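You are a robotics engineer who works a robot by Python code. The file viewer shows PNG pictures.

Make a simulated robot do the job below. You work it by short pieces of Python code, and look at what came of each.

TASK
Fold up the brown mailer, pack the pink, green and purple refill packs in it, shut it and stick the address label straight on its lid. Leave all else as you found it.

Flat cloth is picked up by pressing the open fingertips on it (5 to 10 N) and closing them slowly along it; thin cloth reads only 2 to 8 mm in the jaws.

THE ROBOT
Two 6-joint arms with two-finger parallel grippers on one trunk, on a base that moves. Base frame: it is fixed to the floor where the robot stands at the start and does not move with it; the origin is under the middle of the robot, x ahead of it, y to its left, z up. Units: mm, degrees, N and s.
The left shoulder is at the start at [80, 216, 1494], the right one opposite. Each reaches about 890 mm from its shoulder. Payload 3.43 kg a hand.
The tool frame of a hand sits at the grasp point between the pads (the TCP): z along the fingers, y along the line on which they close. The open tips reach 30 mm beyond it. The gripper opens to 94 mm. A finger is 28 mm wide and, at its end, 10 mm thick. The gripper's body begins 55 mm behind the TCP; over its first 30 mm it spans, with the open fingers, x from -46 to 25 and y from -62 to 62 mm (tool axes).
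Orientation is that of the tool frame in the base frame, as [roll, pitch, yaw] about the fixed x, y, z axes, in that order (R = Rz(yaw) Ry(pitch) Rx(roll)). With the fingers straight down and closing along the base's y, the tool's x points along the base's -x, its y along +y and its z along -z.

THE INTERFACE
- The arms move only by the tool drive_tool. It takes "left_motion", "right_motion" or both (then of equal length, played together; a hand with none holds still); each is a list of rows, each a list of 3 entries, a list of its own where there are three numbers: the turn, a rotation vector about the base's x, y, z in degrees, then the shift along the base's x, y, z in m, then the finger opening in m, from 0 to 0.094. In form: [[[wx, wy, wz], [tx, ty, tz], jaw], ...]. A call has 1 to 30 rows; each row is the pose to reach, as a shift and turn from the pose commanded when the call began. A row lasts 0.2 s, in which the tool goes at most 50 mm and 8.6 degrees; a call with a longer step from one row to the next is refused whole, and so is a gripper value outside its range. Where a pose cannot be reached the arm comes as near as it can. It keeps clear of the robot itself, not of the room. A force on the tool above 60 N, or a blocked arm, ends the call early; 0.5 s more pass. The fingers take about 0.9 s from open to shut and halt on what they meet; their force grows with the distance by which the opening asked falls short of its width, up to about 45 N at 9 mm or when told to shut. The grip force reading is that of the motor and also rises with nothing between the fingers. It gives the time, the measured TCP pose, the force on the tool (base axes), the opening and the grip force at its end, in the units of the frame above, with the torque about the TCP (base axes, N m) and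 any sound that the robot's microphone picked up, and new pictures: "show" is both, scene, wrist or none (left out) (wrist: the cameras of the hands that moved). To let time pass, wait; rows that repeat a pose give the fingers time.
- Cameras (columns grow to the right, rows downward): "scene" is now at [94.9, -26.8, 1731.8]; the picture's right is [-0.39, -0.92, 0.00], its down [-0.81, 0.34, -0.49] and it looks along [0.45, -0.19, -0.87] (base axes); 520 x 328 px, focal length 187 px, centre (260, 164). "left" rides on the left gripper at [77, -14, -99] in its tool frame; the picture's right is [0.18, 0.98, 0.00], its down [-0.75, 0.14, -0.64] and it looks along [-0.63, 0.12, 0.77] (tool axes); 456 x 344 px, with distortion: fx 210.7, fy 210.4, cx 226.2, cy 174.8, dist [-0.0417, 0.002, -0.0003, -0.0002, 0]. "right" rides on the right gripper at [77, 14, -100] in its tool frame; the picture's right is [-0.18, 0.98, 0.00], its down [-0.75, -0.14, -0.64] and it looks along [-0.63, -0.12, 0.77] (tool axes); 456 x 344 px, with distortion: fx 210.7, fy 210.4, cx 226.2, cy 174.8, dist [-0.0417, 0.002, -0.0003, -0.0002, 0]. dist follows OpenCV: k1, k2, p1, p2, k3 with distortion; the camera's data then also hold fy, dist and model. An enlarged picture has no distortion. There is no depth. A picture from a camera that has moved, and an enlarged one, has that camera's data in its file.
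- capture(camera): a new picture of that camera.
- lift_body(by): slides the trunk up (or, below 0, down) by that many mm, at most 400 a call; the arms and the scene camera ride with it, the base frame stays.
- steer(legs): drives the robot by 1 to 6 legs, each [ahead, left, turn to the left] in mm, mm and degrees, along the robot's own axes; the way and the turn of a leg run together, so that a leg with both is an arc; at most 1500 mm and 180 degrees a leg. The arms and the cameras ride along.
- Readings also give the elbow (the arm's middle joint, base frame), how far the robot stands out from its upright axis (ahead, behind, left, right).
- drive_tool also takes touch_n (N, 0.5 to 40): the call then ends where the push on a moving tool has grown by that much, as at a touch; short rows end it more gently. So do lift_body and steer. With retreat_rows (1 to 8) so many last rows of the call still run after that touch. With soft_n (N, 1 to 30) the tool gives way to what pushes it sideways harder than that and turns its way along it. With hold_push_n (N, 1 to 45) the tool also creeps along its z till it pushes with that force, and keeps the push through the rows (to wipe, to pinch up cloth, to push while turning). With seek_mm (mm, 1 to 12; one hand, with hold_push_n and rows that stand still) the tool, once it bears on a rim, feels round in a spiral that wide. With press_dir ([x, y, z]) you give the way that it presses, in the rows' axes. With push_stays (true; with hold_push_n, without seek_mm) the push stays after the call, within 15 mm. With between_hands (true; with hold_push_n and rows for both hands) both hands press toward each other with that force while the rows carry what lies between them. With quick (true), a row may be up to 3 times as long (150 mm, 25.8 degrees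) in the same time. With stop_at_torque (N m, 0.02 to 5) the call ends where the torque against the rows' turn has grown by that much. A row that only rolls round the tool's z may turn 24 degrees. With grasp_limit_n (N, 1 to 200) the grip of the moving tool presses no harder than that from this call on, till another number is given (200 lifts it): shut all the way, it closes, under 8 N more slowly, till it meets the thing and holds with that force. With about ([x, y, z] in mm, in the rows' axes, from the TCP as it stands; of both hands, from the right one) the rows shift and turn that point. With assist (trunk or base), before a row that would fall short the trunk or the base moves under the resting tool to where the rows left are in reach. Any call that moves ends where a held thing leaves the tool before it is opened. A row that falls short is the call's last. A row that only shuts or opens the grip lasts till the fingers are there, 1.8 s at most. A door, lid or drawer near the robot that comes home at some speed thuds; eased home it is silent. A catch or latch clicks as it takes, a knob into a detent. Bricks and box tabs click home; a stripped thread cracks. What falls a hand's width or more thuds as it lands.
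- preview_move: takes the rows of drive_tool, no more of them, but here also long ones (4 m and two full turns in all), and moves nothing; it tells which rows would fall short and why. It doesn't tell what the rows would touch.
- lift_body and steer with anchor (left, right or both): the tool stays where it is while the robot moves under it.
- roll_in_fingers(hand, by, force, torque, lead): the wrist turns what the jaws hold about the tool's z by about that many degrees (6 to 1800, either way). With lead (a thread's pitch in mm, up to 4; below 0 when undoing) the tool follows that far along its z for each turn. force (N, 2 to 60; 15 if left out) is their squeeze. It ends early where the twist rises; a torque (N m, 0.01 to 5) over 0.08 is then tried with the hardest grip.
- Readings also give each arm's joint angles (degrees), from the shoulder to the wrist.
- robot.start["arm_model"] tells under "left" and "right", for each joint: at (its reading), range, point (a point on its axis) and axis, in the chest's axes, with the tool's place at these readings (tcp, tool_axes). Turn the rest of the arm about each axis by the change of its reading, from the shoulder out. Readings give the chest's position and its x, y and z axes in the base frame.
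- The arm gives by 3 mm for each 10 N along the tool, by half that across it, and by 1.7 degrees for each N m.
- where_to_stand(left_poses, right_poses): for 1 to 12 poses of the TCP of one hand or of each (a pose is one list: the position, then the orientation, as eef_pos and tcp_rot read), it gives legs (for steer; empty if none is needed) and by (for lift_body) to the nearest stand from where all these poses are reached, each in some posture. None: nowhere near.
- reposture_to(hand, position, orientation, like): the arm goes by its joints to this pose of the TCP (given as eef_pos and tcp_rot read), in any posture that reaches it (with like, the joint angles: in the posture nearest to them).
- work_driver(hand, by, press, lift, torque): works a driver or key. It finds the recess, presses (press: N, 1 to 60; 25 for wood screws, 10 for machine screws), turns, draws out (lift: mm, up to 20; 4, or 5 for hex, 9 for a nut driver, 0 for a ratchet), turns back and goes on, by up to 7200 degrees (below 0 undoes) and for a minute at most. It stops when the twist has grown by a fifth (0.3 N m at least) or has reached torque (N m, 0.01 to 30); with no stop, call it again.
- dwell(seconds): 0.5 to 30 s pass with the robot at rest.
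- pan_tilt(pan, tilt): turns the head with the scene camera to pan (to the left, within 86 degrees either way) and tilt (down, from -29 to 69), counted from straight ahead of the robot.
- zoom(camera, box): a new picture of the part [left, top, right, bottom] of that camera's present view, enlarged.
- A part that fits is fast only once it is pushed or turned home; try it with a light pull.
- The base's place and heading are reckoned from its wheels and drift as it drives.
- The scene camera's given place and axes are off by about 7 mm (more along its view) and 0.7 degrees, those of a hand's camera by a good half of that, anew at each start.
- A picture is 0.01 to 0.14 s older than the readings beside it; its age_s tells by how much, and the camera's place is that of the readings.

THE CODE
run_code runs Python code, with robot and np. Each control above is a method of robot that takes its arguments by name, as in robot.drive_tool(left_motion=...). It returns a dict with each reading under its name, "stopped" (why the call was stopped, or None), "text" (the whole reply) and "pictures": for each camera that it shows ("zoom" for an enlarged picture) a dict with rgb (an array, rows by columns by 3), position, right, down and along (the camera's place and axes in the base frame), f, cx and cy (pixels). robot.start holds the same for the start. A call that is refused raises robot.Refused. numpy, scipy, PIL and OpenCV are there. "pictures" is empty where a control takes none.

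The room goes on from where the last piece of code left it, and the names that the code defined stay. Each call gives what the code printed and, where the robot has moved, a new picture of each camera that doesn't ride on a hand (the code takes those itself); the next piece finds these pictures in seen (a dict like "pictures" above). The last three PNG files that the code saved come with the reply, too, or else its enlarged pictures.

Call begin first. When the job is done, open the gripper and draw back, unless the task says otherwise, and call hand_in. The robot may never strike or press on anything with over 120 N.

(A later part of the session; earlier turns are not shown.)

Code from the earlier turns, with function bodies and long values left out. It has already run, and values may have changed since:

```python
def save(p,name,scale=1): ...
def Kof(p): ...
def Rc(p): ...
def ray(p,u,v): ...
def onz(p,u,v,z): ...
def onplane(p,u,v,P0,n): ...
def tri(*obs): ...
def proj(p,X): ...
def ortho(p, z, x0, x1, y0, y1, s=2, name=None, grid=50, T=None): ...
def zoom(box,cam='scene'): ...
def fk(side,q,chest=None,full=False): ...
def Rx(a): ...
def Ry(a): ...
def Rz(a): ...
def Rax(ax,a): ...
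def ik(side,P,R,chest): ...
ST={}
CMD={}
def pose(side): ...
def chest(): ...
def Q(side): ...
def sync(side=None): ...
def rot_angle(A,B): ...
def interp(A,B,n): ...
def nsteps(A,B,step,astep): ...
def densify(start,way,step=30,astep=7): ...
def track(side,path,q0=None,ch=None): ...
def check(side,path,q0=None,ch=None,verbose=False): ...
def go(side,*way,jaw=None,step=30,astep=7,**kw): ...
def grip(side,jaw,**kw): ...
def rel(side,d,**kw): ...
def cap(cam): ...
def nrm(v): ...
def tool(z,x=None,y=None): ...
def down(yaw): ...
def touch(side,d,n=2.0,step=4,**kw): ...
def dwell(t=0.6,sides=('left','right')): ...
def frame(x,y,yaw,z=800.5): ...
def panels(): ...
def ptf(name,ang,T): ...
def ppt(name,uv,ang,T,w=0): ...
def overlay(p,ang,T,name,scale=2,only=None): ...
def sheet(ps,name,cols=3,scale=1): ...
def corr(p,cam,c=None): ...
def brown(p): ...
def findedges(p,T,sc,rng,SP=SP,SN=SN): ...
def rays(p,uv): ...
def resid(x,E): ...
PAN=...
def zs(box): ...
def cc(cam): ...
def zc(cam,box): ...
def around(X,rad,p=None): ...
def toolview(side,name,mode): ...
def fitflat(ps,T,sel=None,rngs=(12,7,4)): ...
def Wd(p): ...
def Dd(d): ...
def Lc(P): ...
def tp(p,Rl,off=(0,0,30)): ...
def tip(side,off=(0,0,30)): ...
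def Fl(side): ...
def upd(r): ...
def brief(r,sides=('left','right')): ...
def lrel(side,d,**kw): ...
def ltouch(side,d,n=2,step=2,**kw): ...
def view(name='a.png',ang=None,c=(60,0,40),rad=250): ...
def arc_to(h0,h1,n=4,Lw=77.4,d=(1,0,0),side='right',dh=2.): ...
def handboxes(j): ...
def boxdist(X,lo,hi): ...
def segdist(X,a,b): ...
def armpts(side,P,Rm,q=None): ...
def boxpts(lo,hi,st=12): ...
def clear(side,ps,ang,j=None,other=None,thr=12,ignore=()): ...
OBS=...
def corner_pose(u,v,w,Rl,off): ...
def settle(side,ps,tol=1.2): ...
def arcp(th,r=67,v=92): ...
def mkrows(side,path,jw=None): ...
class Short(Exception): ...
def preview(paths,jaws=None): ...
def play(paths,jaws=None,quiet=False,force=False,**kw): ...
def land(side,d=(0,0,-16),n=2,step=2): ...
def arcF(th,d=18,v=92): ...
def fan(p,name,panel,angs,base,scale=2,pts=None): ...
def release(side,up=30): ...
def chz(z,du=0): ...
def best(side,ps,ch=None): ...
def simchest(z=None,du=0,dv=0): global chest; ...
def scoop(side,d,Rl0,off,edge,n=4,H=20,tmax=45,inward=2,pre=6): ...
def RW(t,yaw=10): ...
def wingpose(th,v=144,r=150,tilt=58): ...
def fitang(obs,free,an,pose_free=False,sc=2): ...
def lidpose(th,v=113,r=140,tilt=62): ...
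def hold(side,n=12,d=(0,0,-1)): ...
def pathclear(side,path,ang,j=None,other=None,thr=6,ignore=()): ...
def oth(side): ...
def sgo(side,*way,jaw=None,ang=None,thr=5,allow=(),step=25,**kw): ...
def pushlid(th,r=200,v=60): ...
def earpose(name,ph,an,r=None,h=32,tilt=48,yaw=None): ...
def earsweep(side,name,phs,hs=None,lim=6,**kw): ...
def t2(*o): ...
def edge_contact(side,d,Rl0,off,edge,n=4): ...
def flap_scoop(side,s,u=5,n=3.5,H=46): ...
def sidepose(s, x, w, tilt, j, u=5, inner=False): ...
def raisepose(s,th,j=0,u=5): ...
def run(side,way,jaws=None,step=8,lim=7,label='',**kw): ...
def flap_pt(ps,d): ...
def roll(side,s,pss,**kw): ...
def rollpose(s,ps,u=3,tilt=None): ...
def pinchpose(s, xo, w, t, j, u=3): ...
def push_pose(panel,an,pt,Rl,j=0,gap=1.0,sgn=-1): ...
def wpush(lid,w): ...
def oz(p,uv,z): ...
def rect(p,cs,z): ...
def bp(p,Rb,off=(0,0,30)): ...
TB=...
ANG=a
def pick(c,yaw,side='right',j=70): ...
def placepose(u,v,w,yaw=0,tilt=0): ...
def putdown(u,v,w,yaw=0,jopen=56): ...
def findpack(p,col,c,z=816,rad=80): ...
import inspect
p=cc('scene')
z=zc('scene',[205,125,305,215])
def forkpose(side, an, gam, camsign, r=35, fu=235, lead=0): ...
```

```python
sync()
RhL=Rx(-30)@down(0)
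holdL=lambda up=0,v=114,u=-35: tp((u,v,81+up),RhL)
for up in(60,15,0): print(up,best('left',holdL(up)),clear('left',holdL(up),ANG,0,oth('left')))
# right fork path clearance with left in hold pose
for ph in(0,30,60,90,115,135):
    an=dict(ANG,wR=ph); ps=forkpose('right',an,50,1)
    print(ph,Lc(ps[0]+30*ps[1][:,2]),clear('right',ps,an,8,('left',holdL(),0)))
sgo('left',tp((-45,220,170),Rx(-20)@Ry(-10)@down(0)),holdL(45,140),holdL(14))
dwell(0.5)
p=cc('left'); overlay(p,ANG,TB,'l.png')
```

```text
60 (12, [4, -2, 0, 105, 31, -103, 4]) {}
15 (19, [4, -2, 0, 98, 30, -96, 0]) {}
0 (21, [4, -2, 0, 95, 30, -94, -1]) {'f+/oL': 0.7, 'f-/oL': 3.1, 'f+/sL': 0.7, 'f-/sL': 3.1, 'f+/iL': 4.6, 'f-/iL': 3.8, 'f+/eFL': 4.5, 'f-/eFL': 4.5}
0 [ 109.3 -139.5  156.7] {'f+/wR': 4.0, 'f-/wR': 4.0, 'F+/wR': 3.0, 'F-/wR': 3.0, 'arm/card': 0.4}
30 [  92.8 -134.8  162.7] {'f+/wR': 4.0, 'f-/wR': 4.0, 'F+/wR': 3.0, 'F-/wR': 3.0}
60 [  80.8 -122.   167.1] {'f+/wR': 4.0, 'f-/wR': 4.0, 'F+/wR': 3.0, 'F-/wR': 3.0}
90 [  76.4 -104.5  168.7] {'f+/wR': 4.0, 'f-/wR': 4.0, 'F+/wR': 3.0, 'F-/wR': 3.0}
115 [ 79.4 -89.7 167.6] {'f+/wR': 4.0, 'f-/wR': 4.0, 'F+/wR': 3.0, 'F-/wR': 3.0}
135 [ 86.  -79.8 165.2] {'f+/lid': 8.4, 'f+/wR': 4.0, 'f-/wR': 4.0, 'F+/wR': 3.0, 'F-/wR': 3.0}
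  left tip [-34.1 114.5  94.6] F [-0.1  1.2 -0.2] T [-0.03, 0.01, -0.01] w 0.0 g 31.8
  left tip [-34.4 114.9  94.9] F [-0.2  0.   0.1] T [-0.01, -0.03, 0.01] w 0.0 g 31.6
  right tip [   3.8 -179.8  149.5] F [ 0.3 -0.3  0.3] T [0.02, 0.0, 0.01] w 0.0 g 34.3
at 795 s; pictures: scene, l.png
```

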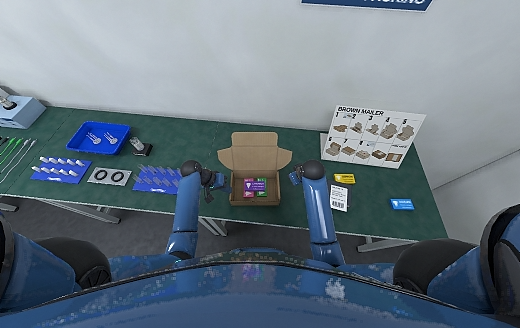

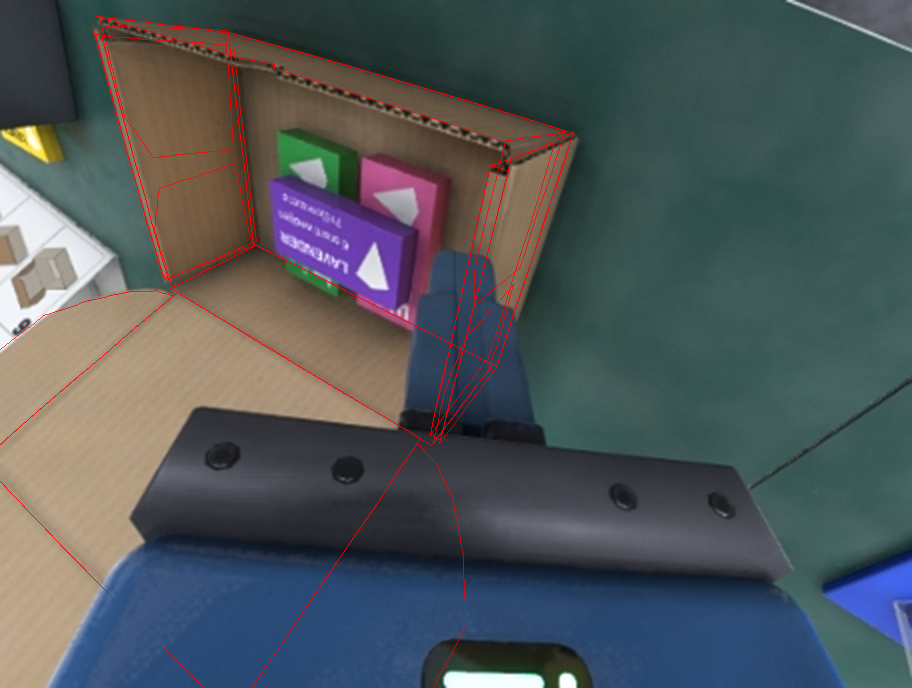

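```python
print(OBS['card'].min(0),OBS['card'].max(0))
pL=cc('left'); save(pL,'l0.png',2)
pR=cc('right'); overlay(pR,ANG,TB,'r.png')
z=zc('left',[215,50,305,140]); overlay(z,ANG,TB,'lz.png',scale=2)
```

```text
[ 925. -740.  800.] [1130. -300. 1100.]
at 795 s; pictures: l0.png, r.png, lz.png
```

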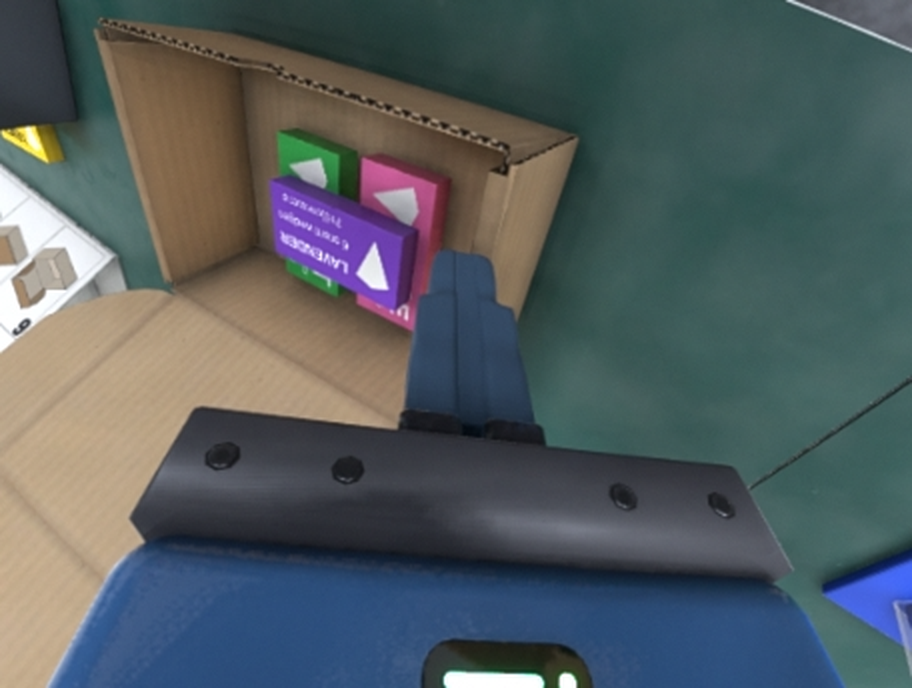

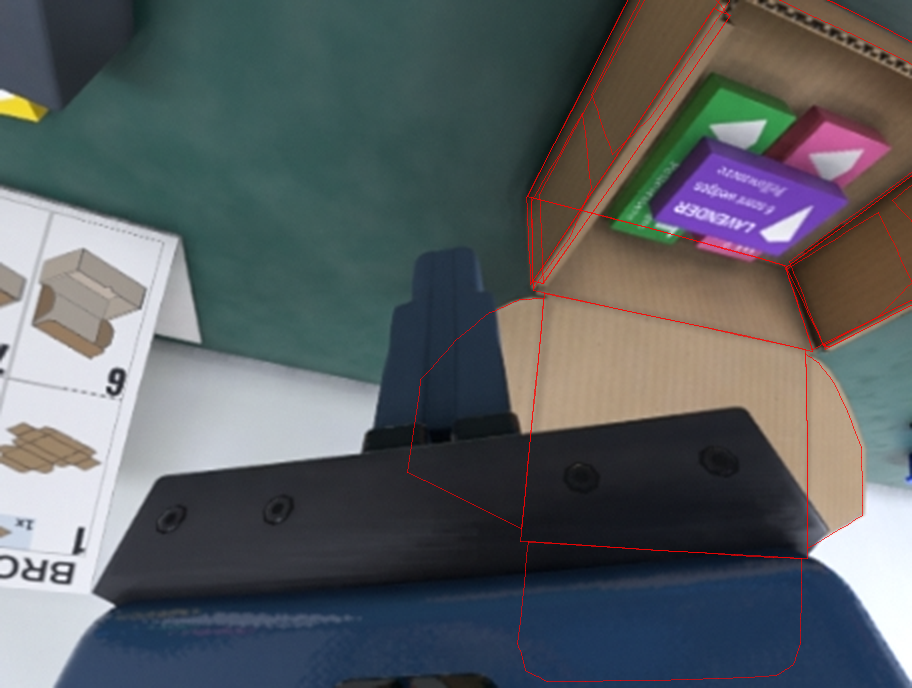

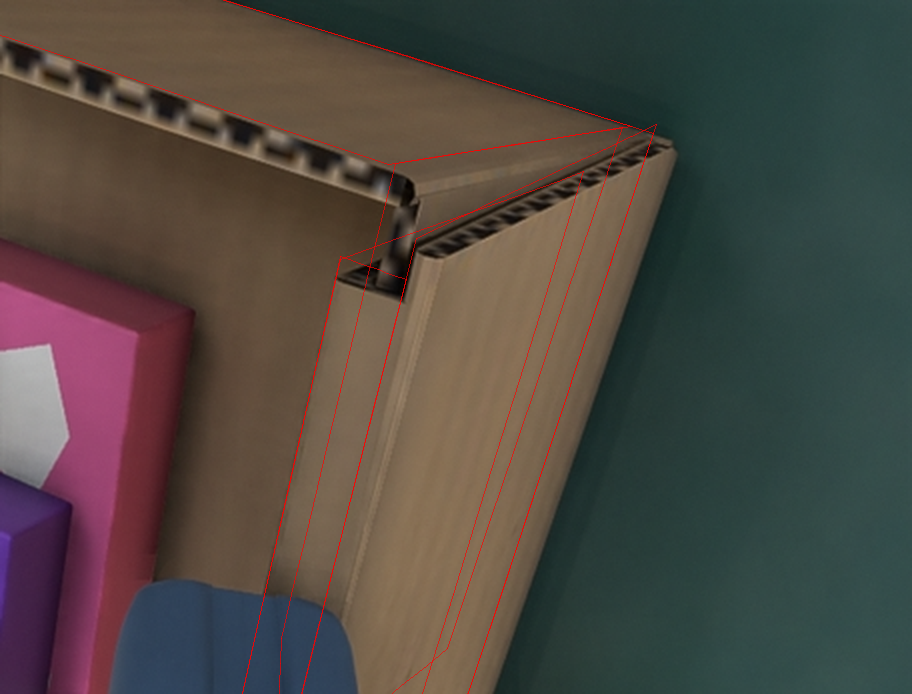

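```python
TB=TB@frame(1.0,1.0,0,0)
go('left',holdL(10,v=113),quiet=True)
land('left',(0,0,-16),2,2)
hold('left',18)
dwell(0.6)
p=cc('left'); overlay(p,ANG,TB,'l.png')
# approach for right fork
for gam in(30,35,40,50):
    ps=forkpose('right',ANG,gam,1); 
    for back in(0,40,80):
        q=(ps[0]-back*ps[1][:,2],ps[1]); print(gam,back,best('right',q),clear('right',q,ANG,40,oth('right')))
```

```text
left tip [-34.6 113.7  82. ] F [0.2 0.1 0.2] T [-0.01, -0.03, 0.01] w 0.0 g 32.2
  STOPPED: stopped in row 7 (left hand): the force on the tool changed by as much as was asked; the commanded pose now li
  left tip [-34.6 113.6  81.7] F [-2.2 -0.3 15.4] T [-0.26, 0.07, 0.02] w 0.0 g 32.1
  left tip [-34.6 113.6  81.7] F [-2.8 -0.5 17.5] T [-0.19, 0.08, -0.05] w 0.0 g 31.4
  right tip [   1.9 -181.2  150.8] F [0.2 0.  0.1] T [-0.01, 0.0, 0.02] w 0.0 g 34.3
30 0 (9, [3, 38, 0, 48, 30, -106, -85]) {}
30 40 (5, [5, 40, 0, 50, 30, -110, -85]) {}
30 80 (1, [7, 43, 0, 51, 30, -114, -85]) {'cam/card': 2.4}
35 0 (10, [5, 38, 0, 47, 34, -105, -86]) {}
35 40 (6, [7, 40, 0, 48, 34, -109, -86]) {}
35 80 (2, [9, 43, 0, 49, 34, -113, -86]) {'cam/card': 2.3}
40 0 (11, [7, 38, 0, 44, 38, -104, -88]) {'arm/card': 27.1}
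40 40 (7, [9, 40, 0, 46, 38, -108, -88]) {'arm/card': 21.8}
40 80 (3, [11, 43, 0, 45, 38, -112, -88]) {'cam/card': 3.8}
50 0 (14, [10, 39, 0, 37, 47, -101, -92]) {'arm/card': 0.6}
50 40 (10, [13, 41, 0, 37, 46, -105, -92]) {'wrist/card': -3.5, 'arm/card': -15.8}
50 80 (7, [15, 44, 0, 36, 45, -108, -93]) {'cam/card': 11.6, 'wrist/card': -3.5, 'arm/card': 0.1}
at 799 s; pictures: scene, l.png
```

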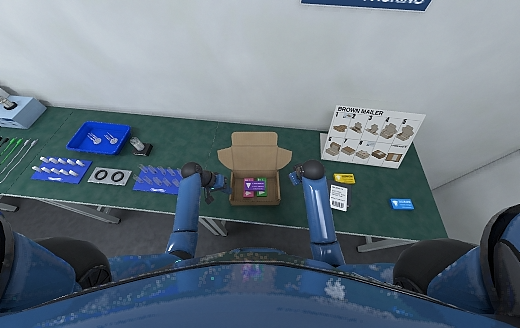

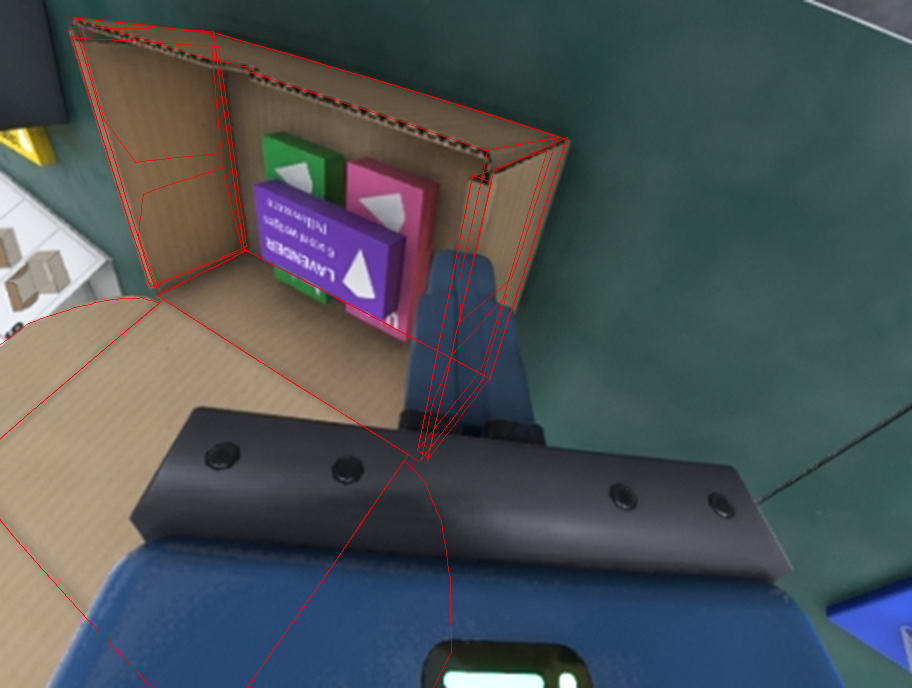

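```python
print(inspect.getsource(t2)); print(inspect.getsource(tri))
pS=cc('scene')
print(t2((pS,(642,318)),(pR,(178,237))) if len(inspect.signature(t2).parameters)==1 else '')
```

```text
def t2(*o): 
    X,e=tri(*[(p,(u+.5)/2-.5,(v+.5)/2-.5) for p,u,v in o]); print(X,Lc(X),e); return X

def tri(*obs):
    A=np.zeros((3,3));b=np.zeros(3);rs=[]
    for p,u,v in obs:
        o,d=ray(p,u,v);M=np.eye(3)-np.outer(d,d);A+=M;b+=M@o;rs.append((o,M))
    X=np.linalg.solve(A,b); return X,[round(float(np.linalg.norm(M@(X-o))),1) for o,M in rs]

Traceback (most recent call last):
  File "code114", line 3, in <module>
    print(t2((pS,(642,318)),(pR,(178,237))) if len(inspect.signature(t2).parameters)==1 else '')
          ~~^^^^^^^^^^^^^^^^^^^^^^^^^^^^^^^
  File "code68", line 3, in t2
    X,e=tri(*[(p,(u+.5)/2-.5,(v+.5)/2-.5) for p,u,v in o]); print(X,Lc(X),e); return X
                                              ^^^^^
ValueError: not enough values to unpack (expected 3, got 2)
at 799 s; pictures: none, as the robot has not moved
```

```python
c_bl=t2((pS,642,318),(pR,178,237)); c_tl=t2((pS,674,211),(pR,92,593))
c_br=onz(pS,(803+.5)/2-.5,(339+.5)/2-.5,802); print(c_br)
```

```text
[ 927.7 -312.7  802.5] [ 189.9 -371.     2. ] [1.2, 1.2]
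[1072.6 -300.2 1062.7] [ 333.6 -393.6  262.2] [2.3, 2.3]
[ 964.5 -748.5  802. ]
at 799 s; pictures: none, as the robot has not moved
```

```python
e1=c_br-c_bl; e2=c_tl-c_bl
OBS['card']=np.array([c_bl+a*e1+b*e2+np.array([-8,8,0]) for a in np.linspace(0,1,30) for b in np.linspace(0,1.03,25)])
an=dict(ANG,wR=8)
ps=forkpose('right',an,50,1)
pre=(ps[0]-75*ps[1][:,2],ps[1])
print(best('right',pre),clear('right',pre,ANG,40,oth('right')),Lc(pre[0]+30*pre[1][:,2]))
mid=tp((70,-235,215),Rx(35)@Ry(-10)@down(60))
path=densify(CMD['right'],[mid,pre],25,7)
print(check('right',path),pathclear('right',path,ANG,40,oth('right'),15))
sgo('right',mid,pre,jaw=40)
dwell(0.5)
p=cc('right'); overlay(p,ANG,TB,'r.png')
```

```text
(5, [16, 33, 0, 57, 47, -110, -80]) {} [ 113.6 -196.1  206.4]
(np.float64(5.16519795212875), np.float64(11.935049937249516)) {}
  right tip [ 113.8 -196.5  207.1] F [ 0.4  0.8 -0.2] T [0.0, 0.01, 0.0] w 40.1 g 0.1
  left tip [-34.5 113.7  81.7] F [-2.7 -0.4 17.1] T [-0.25, 0.05, -0.02] w 0.0 g 31.9
  right tip [ 114.  -196.5  207.3] F [-0.4 -0.4 -0.1] T [-0.02, 0.04, -0.02] w 40.1 g 0.0
at 803 s; pictures: scene, r.png
```

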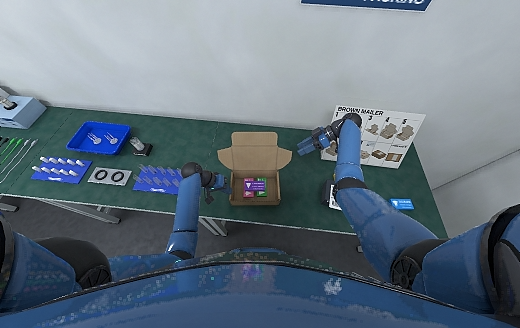

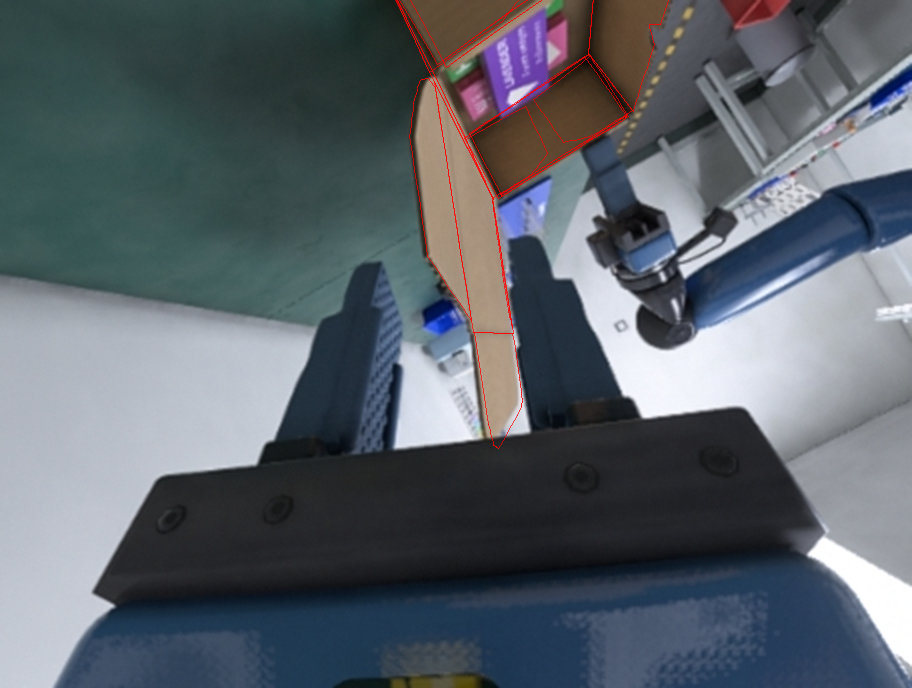

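```python
def fk(side,ph,lid=None,gam=50,r=35,back=0):
    an=dict(ANG); an['wL' if side=='left' else 'wR']=ph
    if lid is not None: an['lid']=lid
    P,Rm=forkpose(side,an,gam,1,r=r); return (P-back*Rm[:,2],Rm)
run('right',[fk('right',6,back=30),fk('right',4)],[40,40],step=10,label='in ')
run('right',[fk('right',3)],[7.5],label='close ')
p=cc('right'); save(p,'r0.png',2)
run('right',[fk('right',a) for a in range(10,61,10)],label='60 ')
p=cc('right'); overlay(p,dict(ANG,wR=54),TB,'r.png')
```

```text
in   right tip [ 107.7 -139.9  158.2] F [ 0.  -0.2 -0.4] T [-0.01, 0.01, -0.05] w 40.1 g 0.0
close   right tip [ 108.  -139.2  158.5] F [-0.3  0.4 -1. ] T [-0.01, -0.05, 0.03] w 7.7 g 3.1
60   right tip [  80.6 -123.5  169.9] F [-0.5 -1.7  1.1] T [-0.0, 0.02, 0.01] w 7.7 g 2.7
at 812 s; pictures: scene, r0.png, r.png
```

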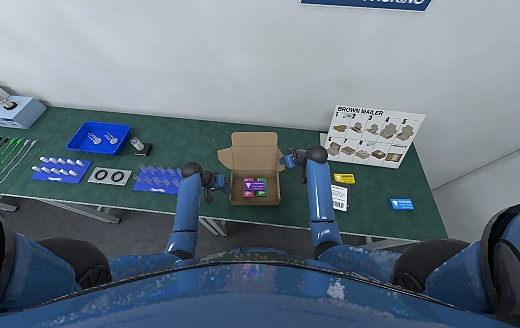

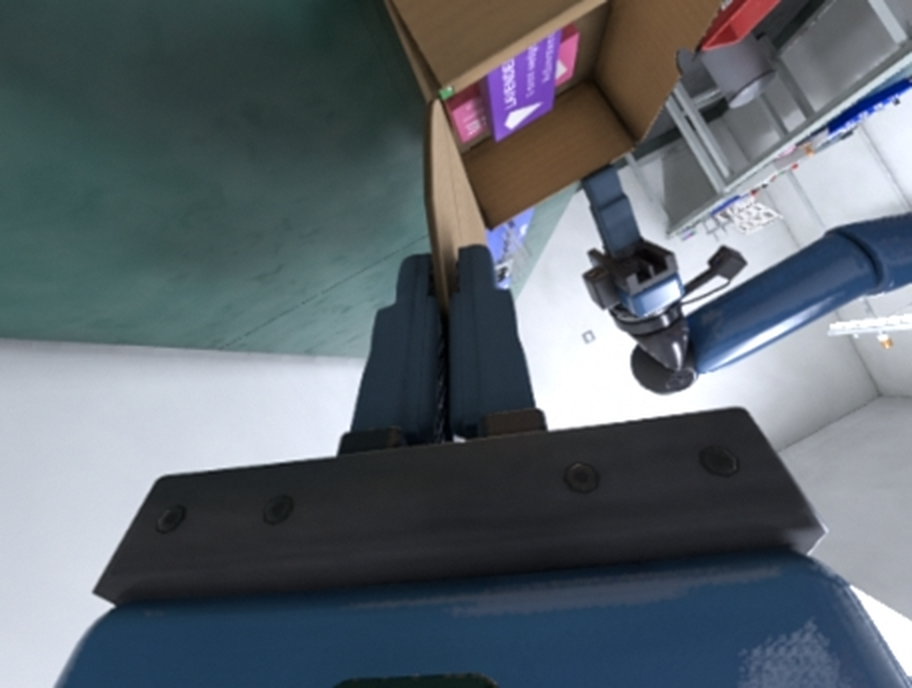

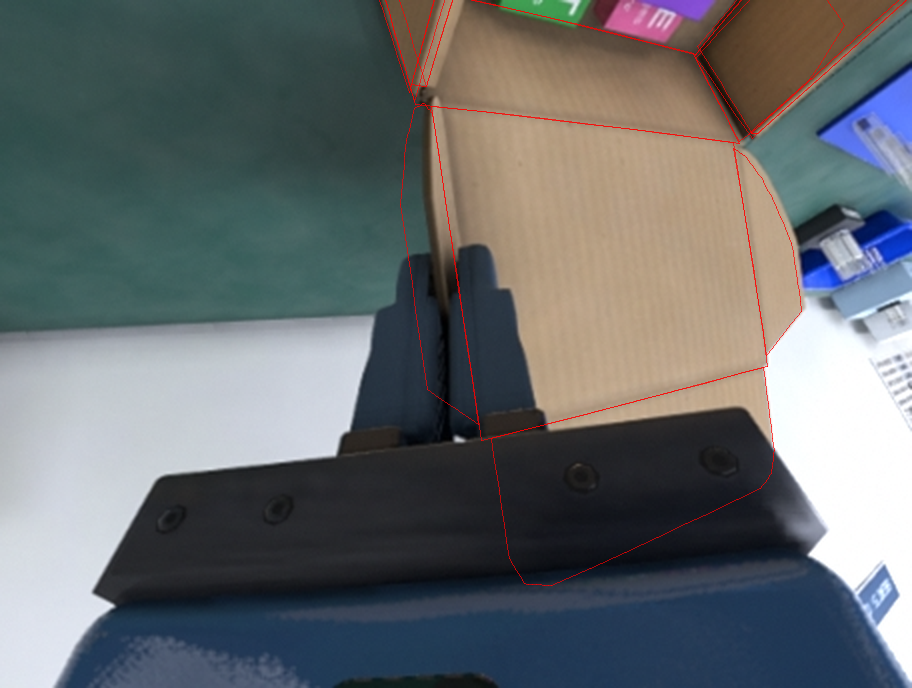

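```python
run('right',[fk('right',a) for a in (70,80,90,100,108,115)],label='115 ')
p=cc('right'); overlay(p,dict(ANG,wR=115),TB,'r0.png')
run('right',[fk('right',a) for a in (105,95,88)],label='88 ')
run('right',[fk('right',88)],[36],label='open ')
p=cc('right'); overlay(p,dict(ANG,wR=88),TB,'r.png')
```

```text
115   right tip [ 79.4 -89.3 169.2] F [-0.3  0.7  3.3] T [-0.02, 0.07, 0.08] w 7.8 g 4.6
  right tip [  76.2 -103.4  169.7] F [-0.1  1.1 -0.6] T [-0.05, -0.02, 0.07] w 7.5 g 2.9
  STOPPED: stopped in row 8 (right hand): the held thing left the tool; the commanded pose is now the measured one
Traceback (most recent call last):
  File "code118", line 3, in <module>
    run('right',[fk('right',a) for a in (105,95,88)],label='88 ')
    ~~~^^^^^^^^^^^^^^^^^^^^^^^^^^^^^^^^^^^^^^^^^^^^^^^^^^^^^^^^^^
  File "code70", line 13, in run
    r=play({side:path},{side:js},quiet=True,**kw)
  File "code28", line 39, in play
    if r['stopped'] and 'touch_n' not in kw and 'stop_at_torque' not in kw: raise Short('stopped')
                                                                            ^^^^^^^^^^^^^^^^^^^^^^
Short: stopped
at 818 s; pictures: scene, r0.png
```

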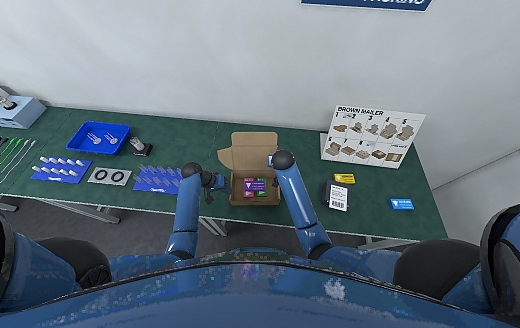

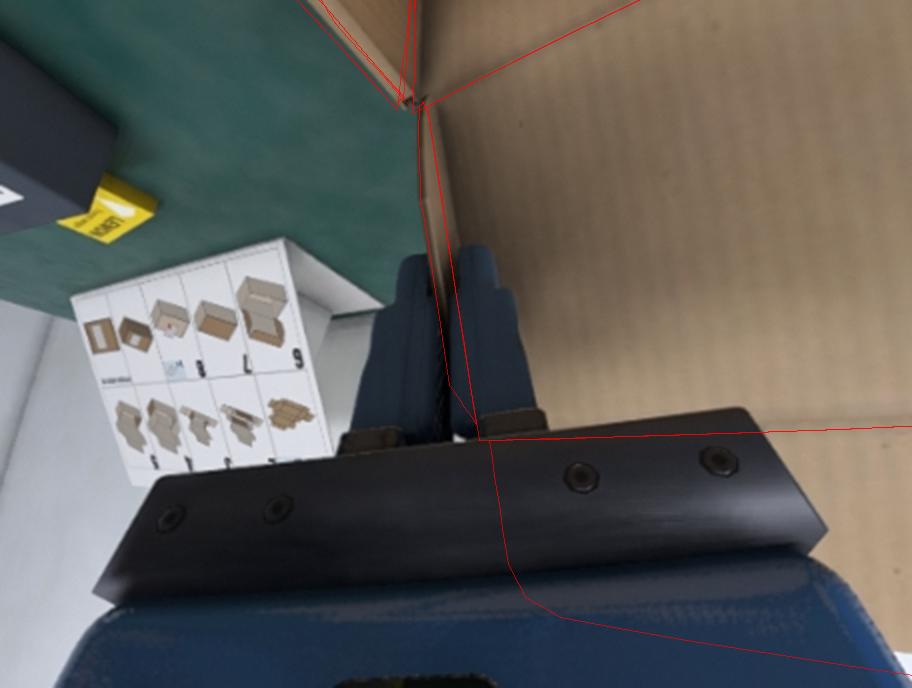

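```python
run('right',[fk('right',90)],[40],label='open ')
p=cc('right'); overlay(p,dict(ANG,wR=90),TB,'r.png')
```

```text
open   right tip [  77.7 -104.8  169.2] F [ 0.2 -0.2 -0.1] T [-0.02, 0.03, 0.02] w 39.8 g 0.1
at 820 s; pictures: scene, r.png
```

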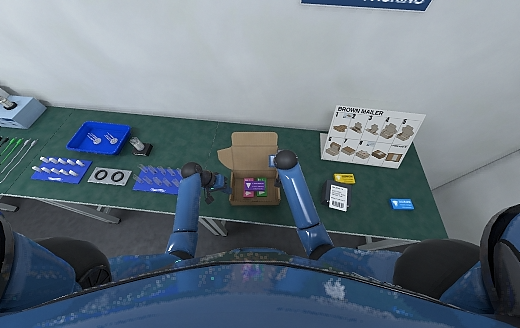

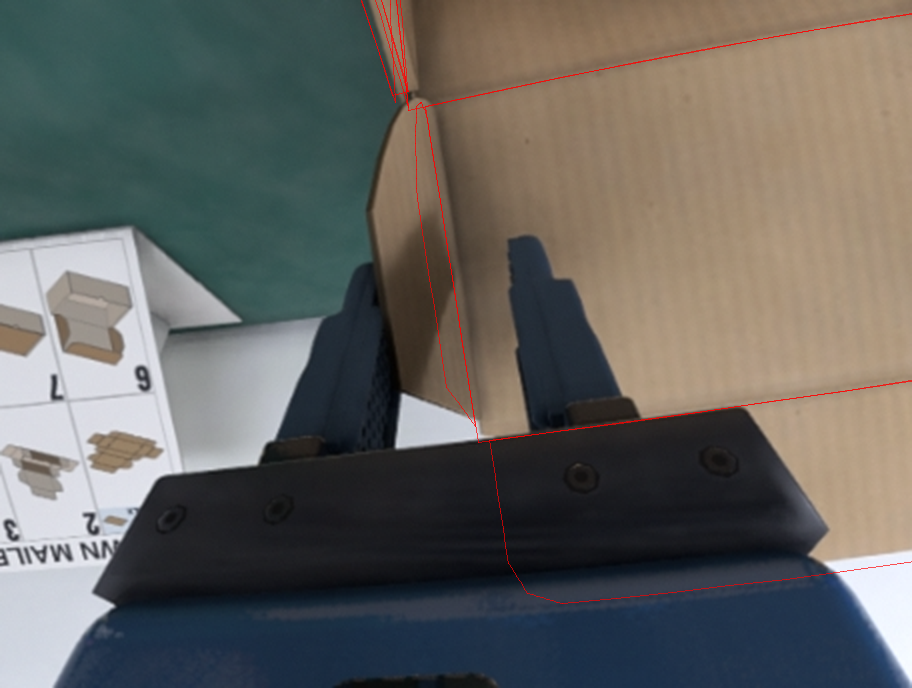

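```python
a,T=fitang([(p,(369,212),'wR',(215.934,-172.55)),(p,(400,392),'wR',(266.22,-172.55))],['wR'],dict(ANG,wR=80))
for ph in(125,130,135,140):
    an=dict(ANG,wR=ph); ps=fk('right',ph); print(ph,best('right',ps),clear('right',ps,an,8,oth('right')))
```

```text
{'F': 85.9, 'B': 85.0, 'lid': -15.0, 'wL': -7.4, 'eBR': 90.0, 'eFR': 90.0, 'oR': 89.0, 'sR': 90.0, 'iR': 90.0, 'eBL': 90.0, 'eFL': 90.0, 'oL': 89.0, 'sL': 90.0, 'iL': 90.0, 'wR': 78.7} d [] res [2, 2]
Traceback (most recent call last):
  File "code117", line 4, in fk
    P,Rm=forkpose(side,an,gam,1,r=r); return (P-back*Rm[:,2],Rm)
         ~~~~~~~~^^^^^^^^^^^^^^^^^^^
  File "code110", line 10, in forkpose
    M=ptf(name,an,TB); h=M[:3,0]; rr=sg*M[:3,1]
  File "code14", line 23, in ptf
    M=np.eye(4);Rm=Rax([ax[0],ax[1],0],ang.get(name,0)+1e-9);h=np.array([h[0],h[1],0.]);M[:3,:3]=Rm;M[:3,3]=h-Rm@h
                   ~~~^^^^^^^^^^^^^^^^^^^^^^^^^^^^^^^^^^^^^^
  File "code7", line 5, in Rax
    def Rax(ax,a): ax=np.array(ax,float); return Rot.from_rotvec(ax/np.linalg.norm(ax)*np.radians(a)).as_matrix()
                                                                 ~~~~~~~~~~~~~~~~~~~~~^~~~~~~~~~~~~~
ValueError: operands could not be broadcast together with shapes (3,) (7,)
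at 820 s; pictures: none, as the robot has not moved
```

```python
import linecache
wf=fk
src=''.join(linecache.cache['code6'][2]); i=src.index('def fk('); j=src.index("for s in ['left','right']",i)
exec(src[i:j])
for ph in(127,):
    an=dict(ANG,wR=ph); ps=wf('right',ph); print(ph,best('right',ps),clear('right',ps,an,8,oth('right')))
run('right',[wf('right',84)],[7.5],label='close ')
run('right',[wf('right',a) for a in (90,100,110,118,123,127)],label='127 ')
p=cc('right'); overlay(p,dict(ANG,wR=127),TB,'r0.png')
run('right',[wf('right',120),wf('right',110),wf('right',100),wf('right',92)],[14,22,32,40],label='open ')
p=cc('right'); overlay(p,dict(ANG,wR=90),TB,'r.png')
```

```text
127 (19, [-33, 16, 0, 85, -36, -96, 59]) {'f+/wR': 4.0, 'f-/wR': 4.0, 'F+/wR': 3.0, 'F-/wR': 3.0}
close   right tip [  76.9 -106.7  168.9] F [0.1 0.  1.5] T [-0.01, -0.03, 0.04] w 7.6 g 1.5
127   right tip [ 82.1 -82.9 167.7] F [-0.6 -0.9 -0. ] T [-0.05, 0.03, 0.06] w 7.7 g 4.0
open   right tip [  76.5 -102.9  168.7] F [ 0.2 -0.1 -0.2] T [-0.01, 0.0, -0.02] w 40.1 g 0.0
at 829 s; pictures: scene, r0.png, r.png
```

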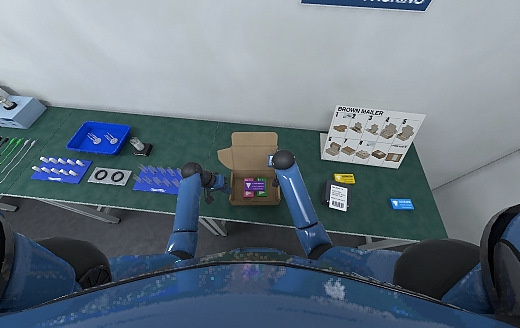

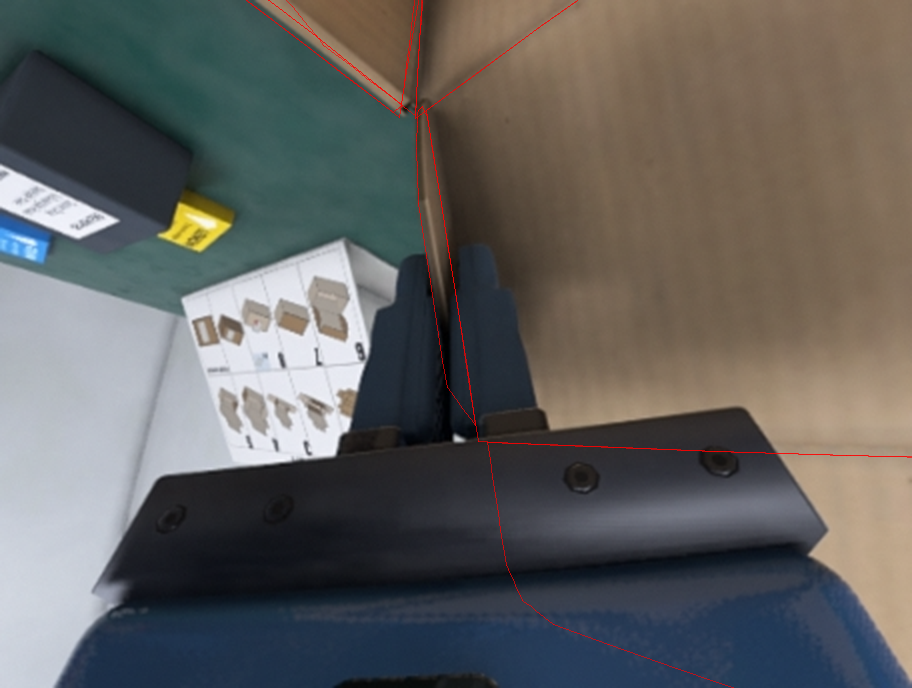

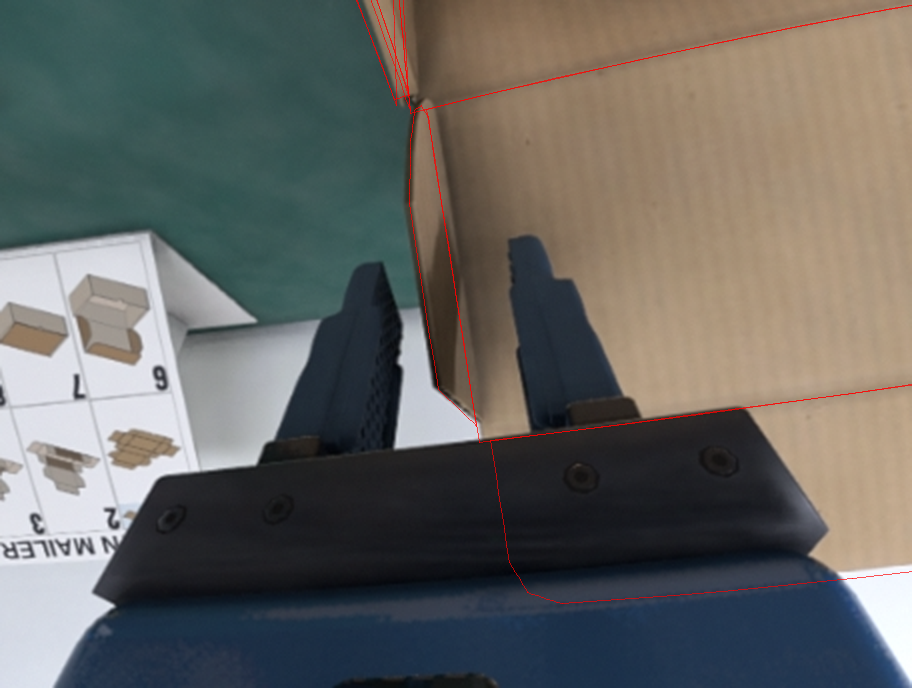

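```python
ANG['wR']=90
RhR=Rx(30)@down(0)
holdR=lambda up=0,v=-113,u=-35: tp((u,v,81+up),RhR)
sgo('right',wf('right',92,back=75),quiet=True)
way=[tp((-10,-150,190),Rx(20)@Ry(-30)@down(0)),holdR(45,-135),holdR(12)]
path=densify(CMD['right'],way,25,7); print(check('right',path),pathclear('right',path,ANG,40,oth('right'),15))
sgo('right',*way[:2],jaw=0,quiet=True)
sgo('right',way[2])
dwell(0.5)
p=cc('right'); overlay(p,ANG,TB,'r.png')
```

```text
(np.float64(13.227330780800713), np.float64(8.341842365868406)) {'f-/oR': 14.7, 'f-/sR': 14.7}
  right tip [ -35.6 -111.4   93.8] F [ 0.8 -0.3 -0.4] T [-0.03, 0.01, 0.0] w 0.0 g 34.6
  left tip [-36.4 113.4  79.9] F [-0.4  0.9 17.2] T [-0.19, 0.06, 0.02] w 0.0 g 31.4
  right tip [ -35.8 -111.6   94. ] F [ 0.1 -0.1 -0.1] T [-0.01, 0.03, 0.01] w 0.0 g 34.1
at 834 s; pictures: scene, r.png
```

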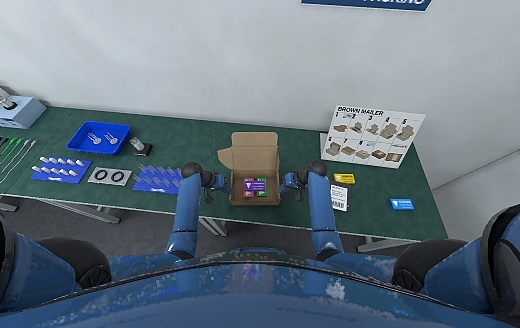

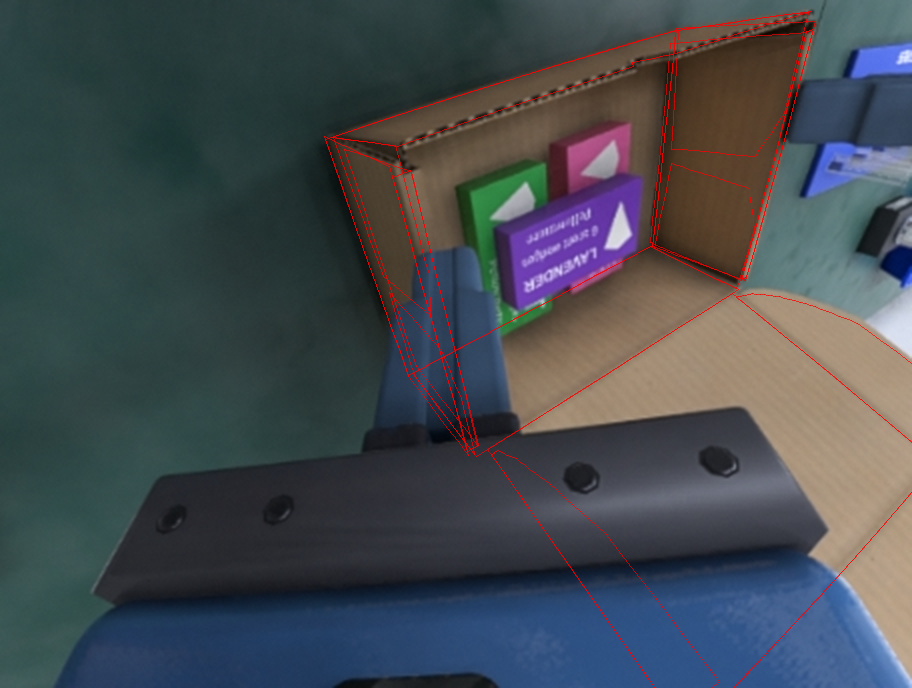

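```python
go('right',holdR(10,v=-119),quiet=True)
land('right',(0,0,-18),2,2)
hold('right',18)
release('left',30)
dwell(0.6)
ps=wf('left',2); pre=wf('left',2,back=75)
mid=tp((70,235,215),Rx(-35)@Ry(-10)@down(-60))
way=[holdL(60,v=150),mid,pre]
path=densify(CMD['left'],way,25,7)
print(best('left',pre),check('left',path),pathclear('left',path,ANG,40,oth('left'),15))
p=cc('right'); overlay(p,ANG,TB,'r.png')
```

```text
right tip [ -34.2 -119.7   77.5] F [-0.8  0.3  0.1] T [0.0, -0.03, 0.03] w 0.0 g 34.5
  STOPPED: stopped in row 9 (right hand): the force on the tool changed by as much as was asked; the commanded pose now l
  right tip [ -34.7 -119.2   75.7] F [-2.  -0.1 15.9] T [0.32, 0.15, 0.0] w 0.0 g 33.9
  left tip [-35.2 114.4 103.6] F [1.1 0.3 0.3] T [0.01, -0.01, -0.01] w 0.0 g 31.7
  left tip [-35.4 114.5 103.2] F [-0.1 -0.1 -0.2] T [0.0, 0.0, 0.03] w 0.0 g 31.6
  right tip [ -34.5 -119.4   75.3] F [-3.8 -1.4 16.8] T [0.26, 0.25, 0.04] w 0.0 g 34.4
(5, [17, 39, 0, 45, 46, -110, -89]) (np.float64(3.7701485853109062), np.float64(14.793755767145171)) {}
at 841 s; pictures: scene, r.png
```

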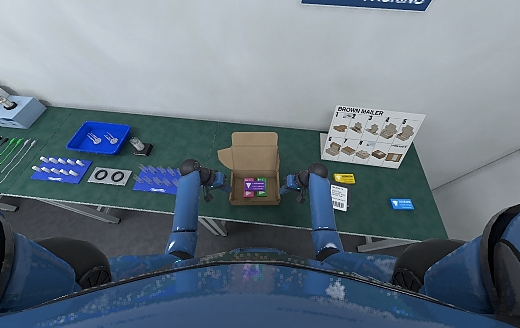

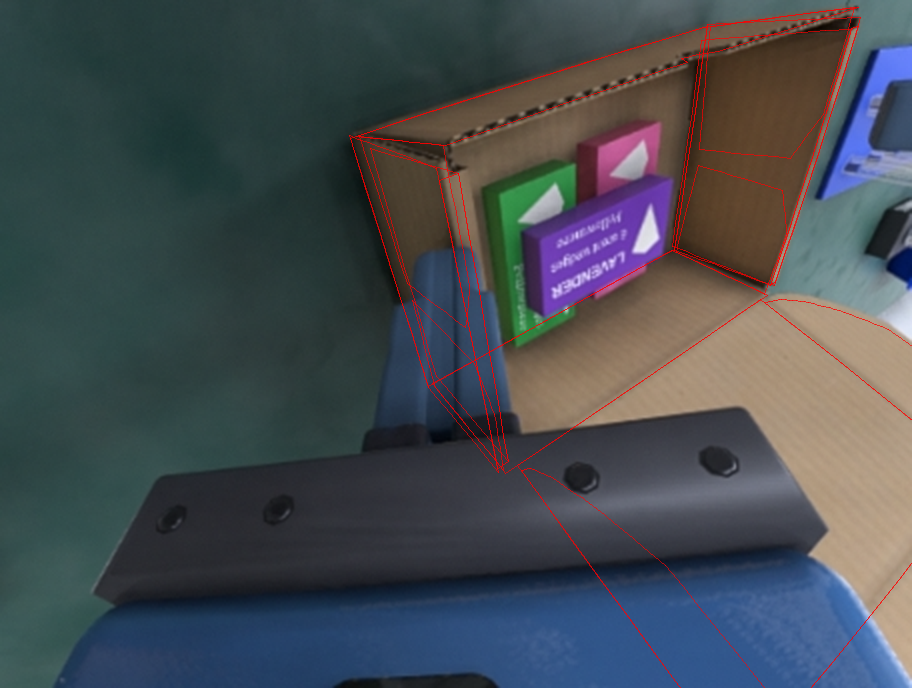

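```python
sgo('left',*way,jaw=40,quiet=True)
dwell(0.5)
p=cc('left'); overlay(p,ANG,TB,'l.png')
```

```text
left tip [122.2 196.1 202.9] F [0.1 0.1 0.4] T [0.02, 0.0, -0.01] w 40.4 g 0.2
  right tip [ -34.7 -119.4   76.1] F [-3.9 -1.1 17.1] T [0.31, 0.24, 0.09] w 0.0 g 34.8
at 846 s; pictures: scene, l.png
```

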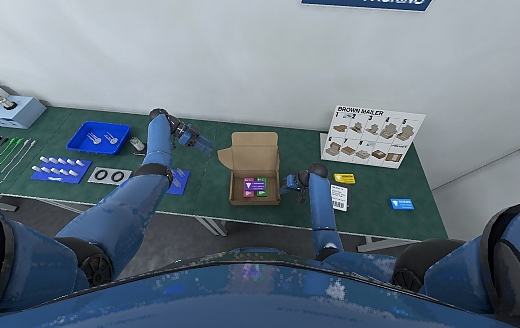

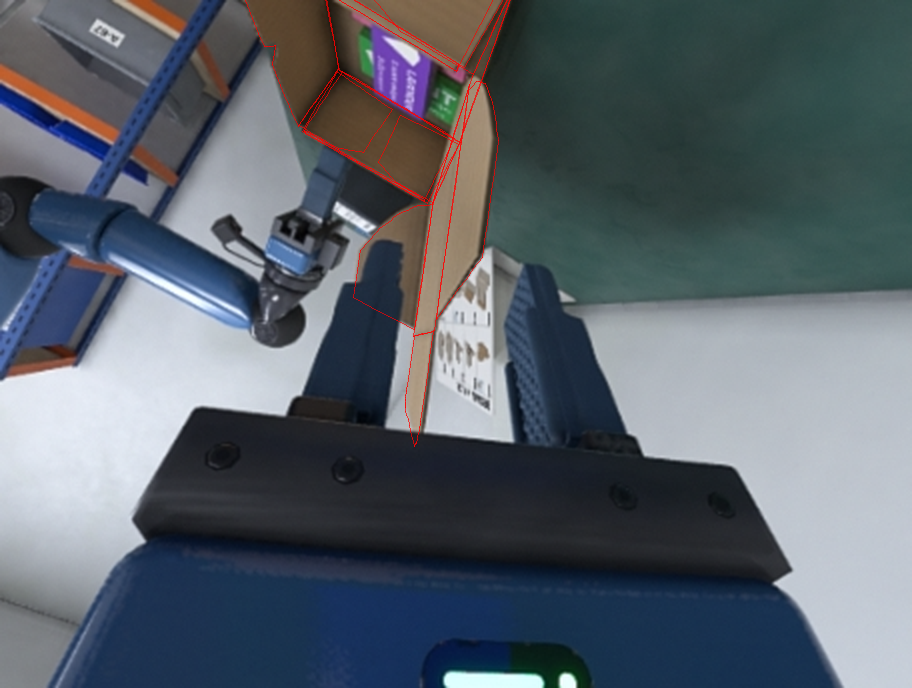

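```python
for ph in(0,45,90,127):
    an=dict(ANG,wL=ph); print(ph,clear('left',wf('left',ph),an,8,oth('left')))
run('left',[wf('left',0,back=30),wf('left',-2)],[40,40],step=10,label='in ')
run('left',[wf('left',-2)],[7.5],label='close ')
run('left',[wf('left',a) for a in range(5,66,10)],label='65 ')
run('left',[wf('left',a) for a in (75,85,95,105,115,122,127)],label='127 ')
p=cc('left'); overlay(p,dict(ANG,wL=127),TB,'l0.png')
run('left',[wf('left',120),wf('left',110),wf('left',100),wf('left',92)],[14,22,32,40],label='open ')
p=cc('left'); overlay(p,dict(ANG,wL=90),TB,'l.png'); dwell(0.5)
```

```text
0 {'f+/wL': 4.0, 'f-/wL': 4.0, 'F+/wL': 3.0, 'F-/wL': 3.0}
45 {'f+/wL': 4.0, 'f-/wL': 4.0, 'F+/wL': 3.0, 'F-/wL': 3.0}
90 {'f+/wL': 4.0, 'f-/wL': 4.0, 'F+/wL': 3.0, 'F-/wL': 3.0}
127 {'f+/wL': 4.0, 'f-/wL': 4.0, 'F+/wL': 3.0, 'F-/wL': 3.0}
in   left tip [109.3 140.3 153.4] F [ 0.1 -0.1 -0.4] T [0.03, -0.02, 0.02] w 40.4 g 0.1
close   left tip [109.3 139.9 153.9] F [-0.1  0.2  1.2] T [0.02, 0.12, -0.07] w 6.6 g 28.0
65   left tip [ 80.3 119.8 167.2] F [ 0.   1.8 -0.8] T [-0.04, -0.01, 0.03] w 7.7 g 0.7
127   left tip [ 84.   83.1 165.5] F [0.2 3.3 0.9] T [-0.03, -0.05, 0.06] w 8.3 g 2.1
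open   left tip [ 76.5 103.4 166.7] F [0.1 0.2 0.3] T [0.04, -0.02, -0.03] w 40.6 g 0.1
  left tip [ 76.5 103.4 166.8] F [ 0.1 -0.2  0.3] T [-0.0, -0.05, -0.02] w 40.6 g 0.1
  right tip [ -33.8 -120.2   74.9] F [-1.9 -3.  17.2] T [0.33, -0.13, 0.01] w 0.0 g 34.4
at 865 s; pictures: scene, l0.png, l.png
```

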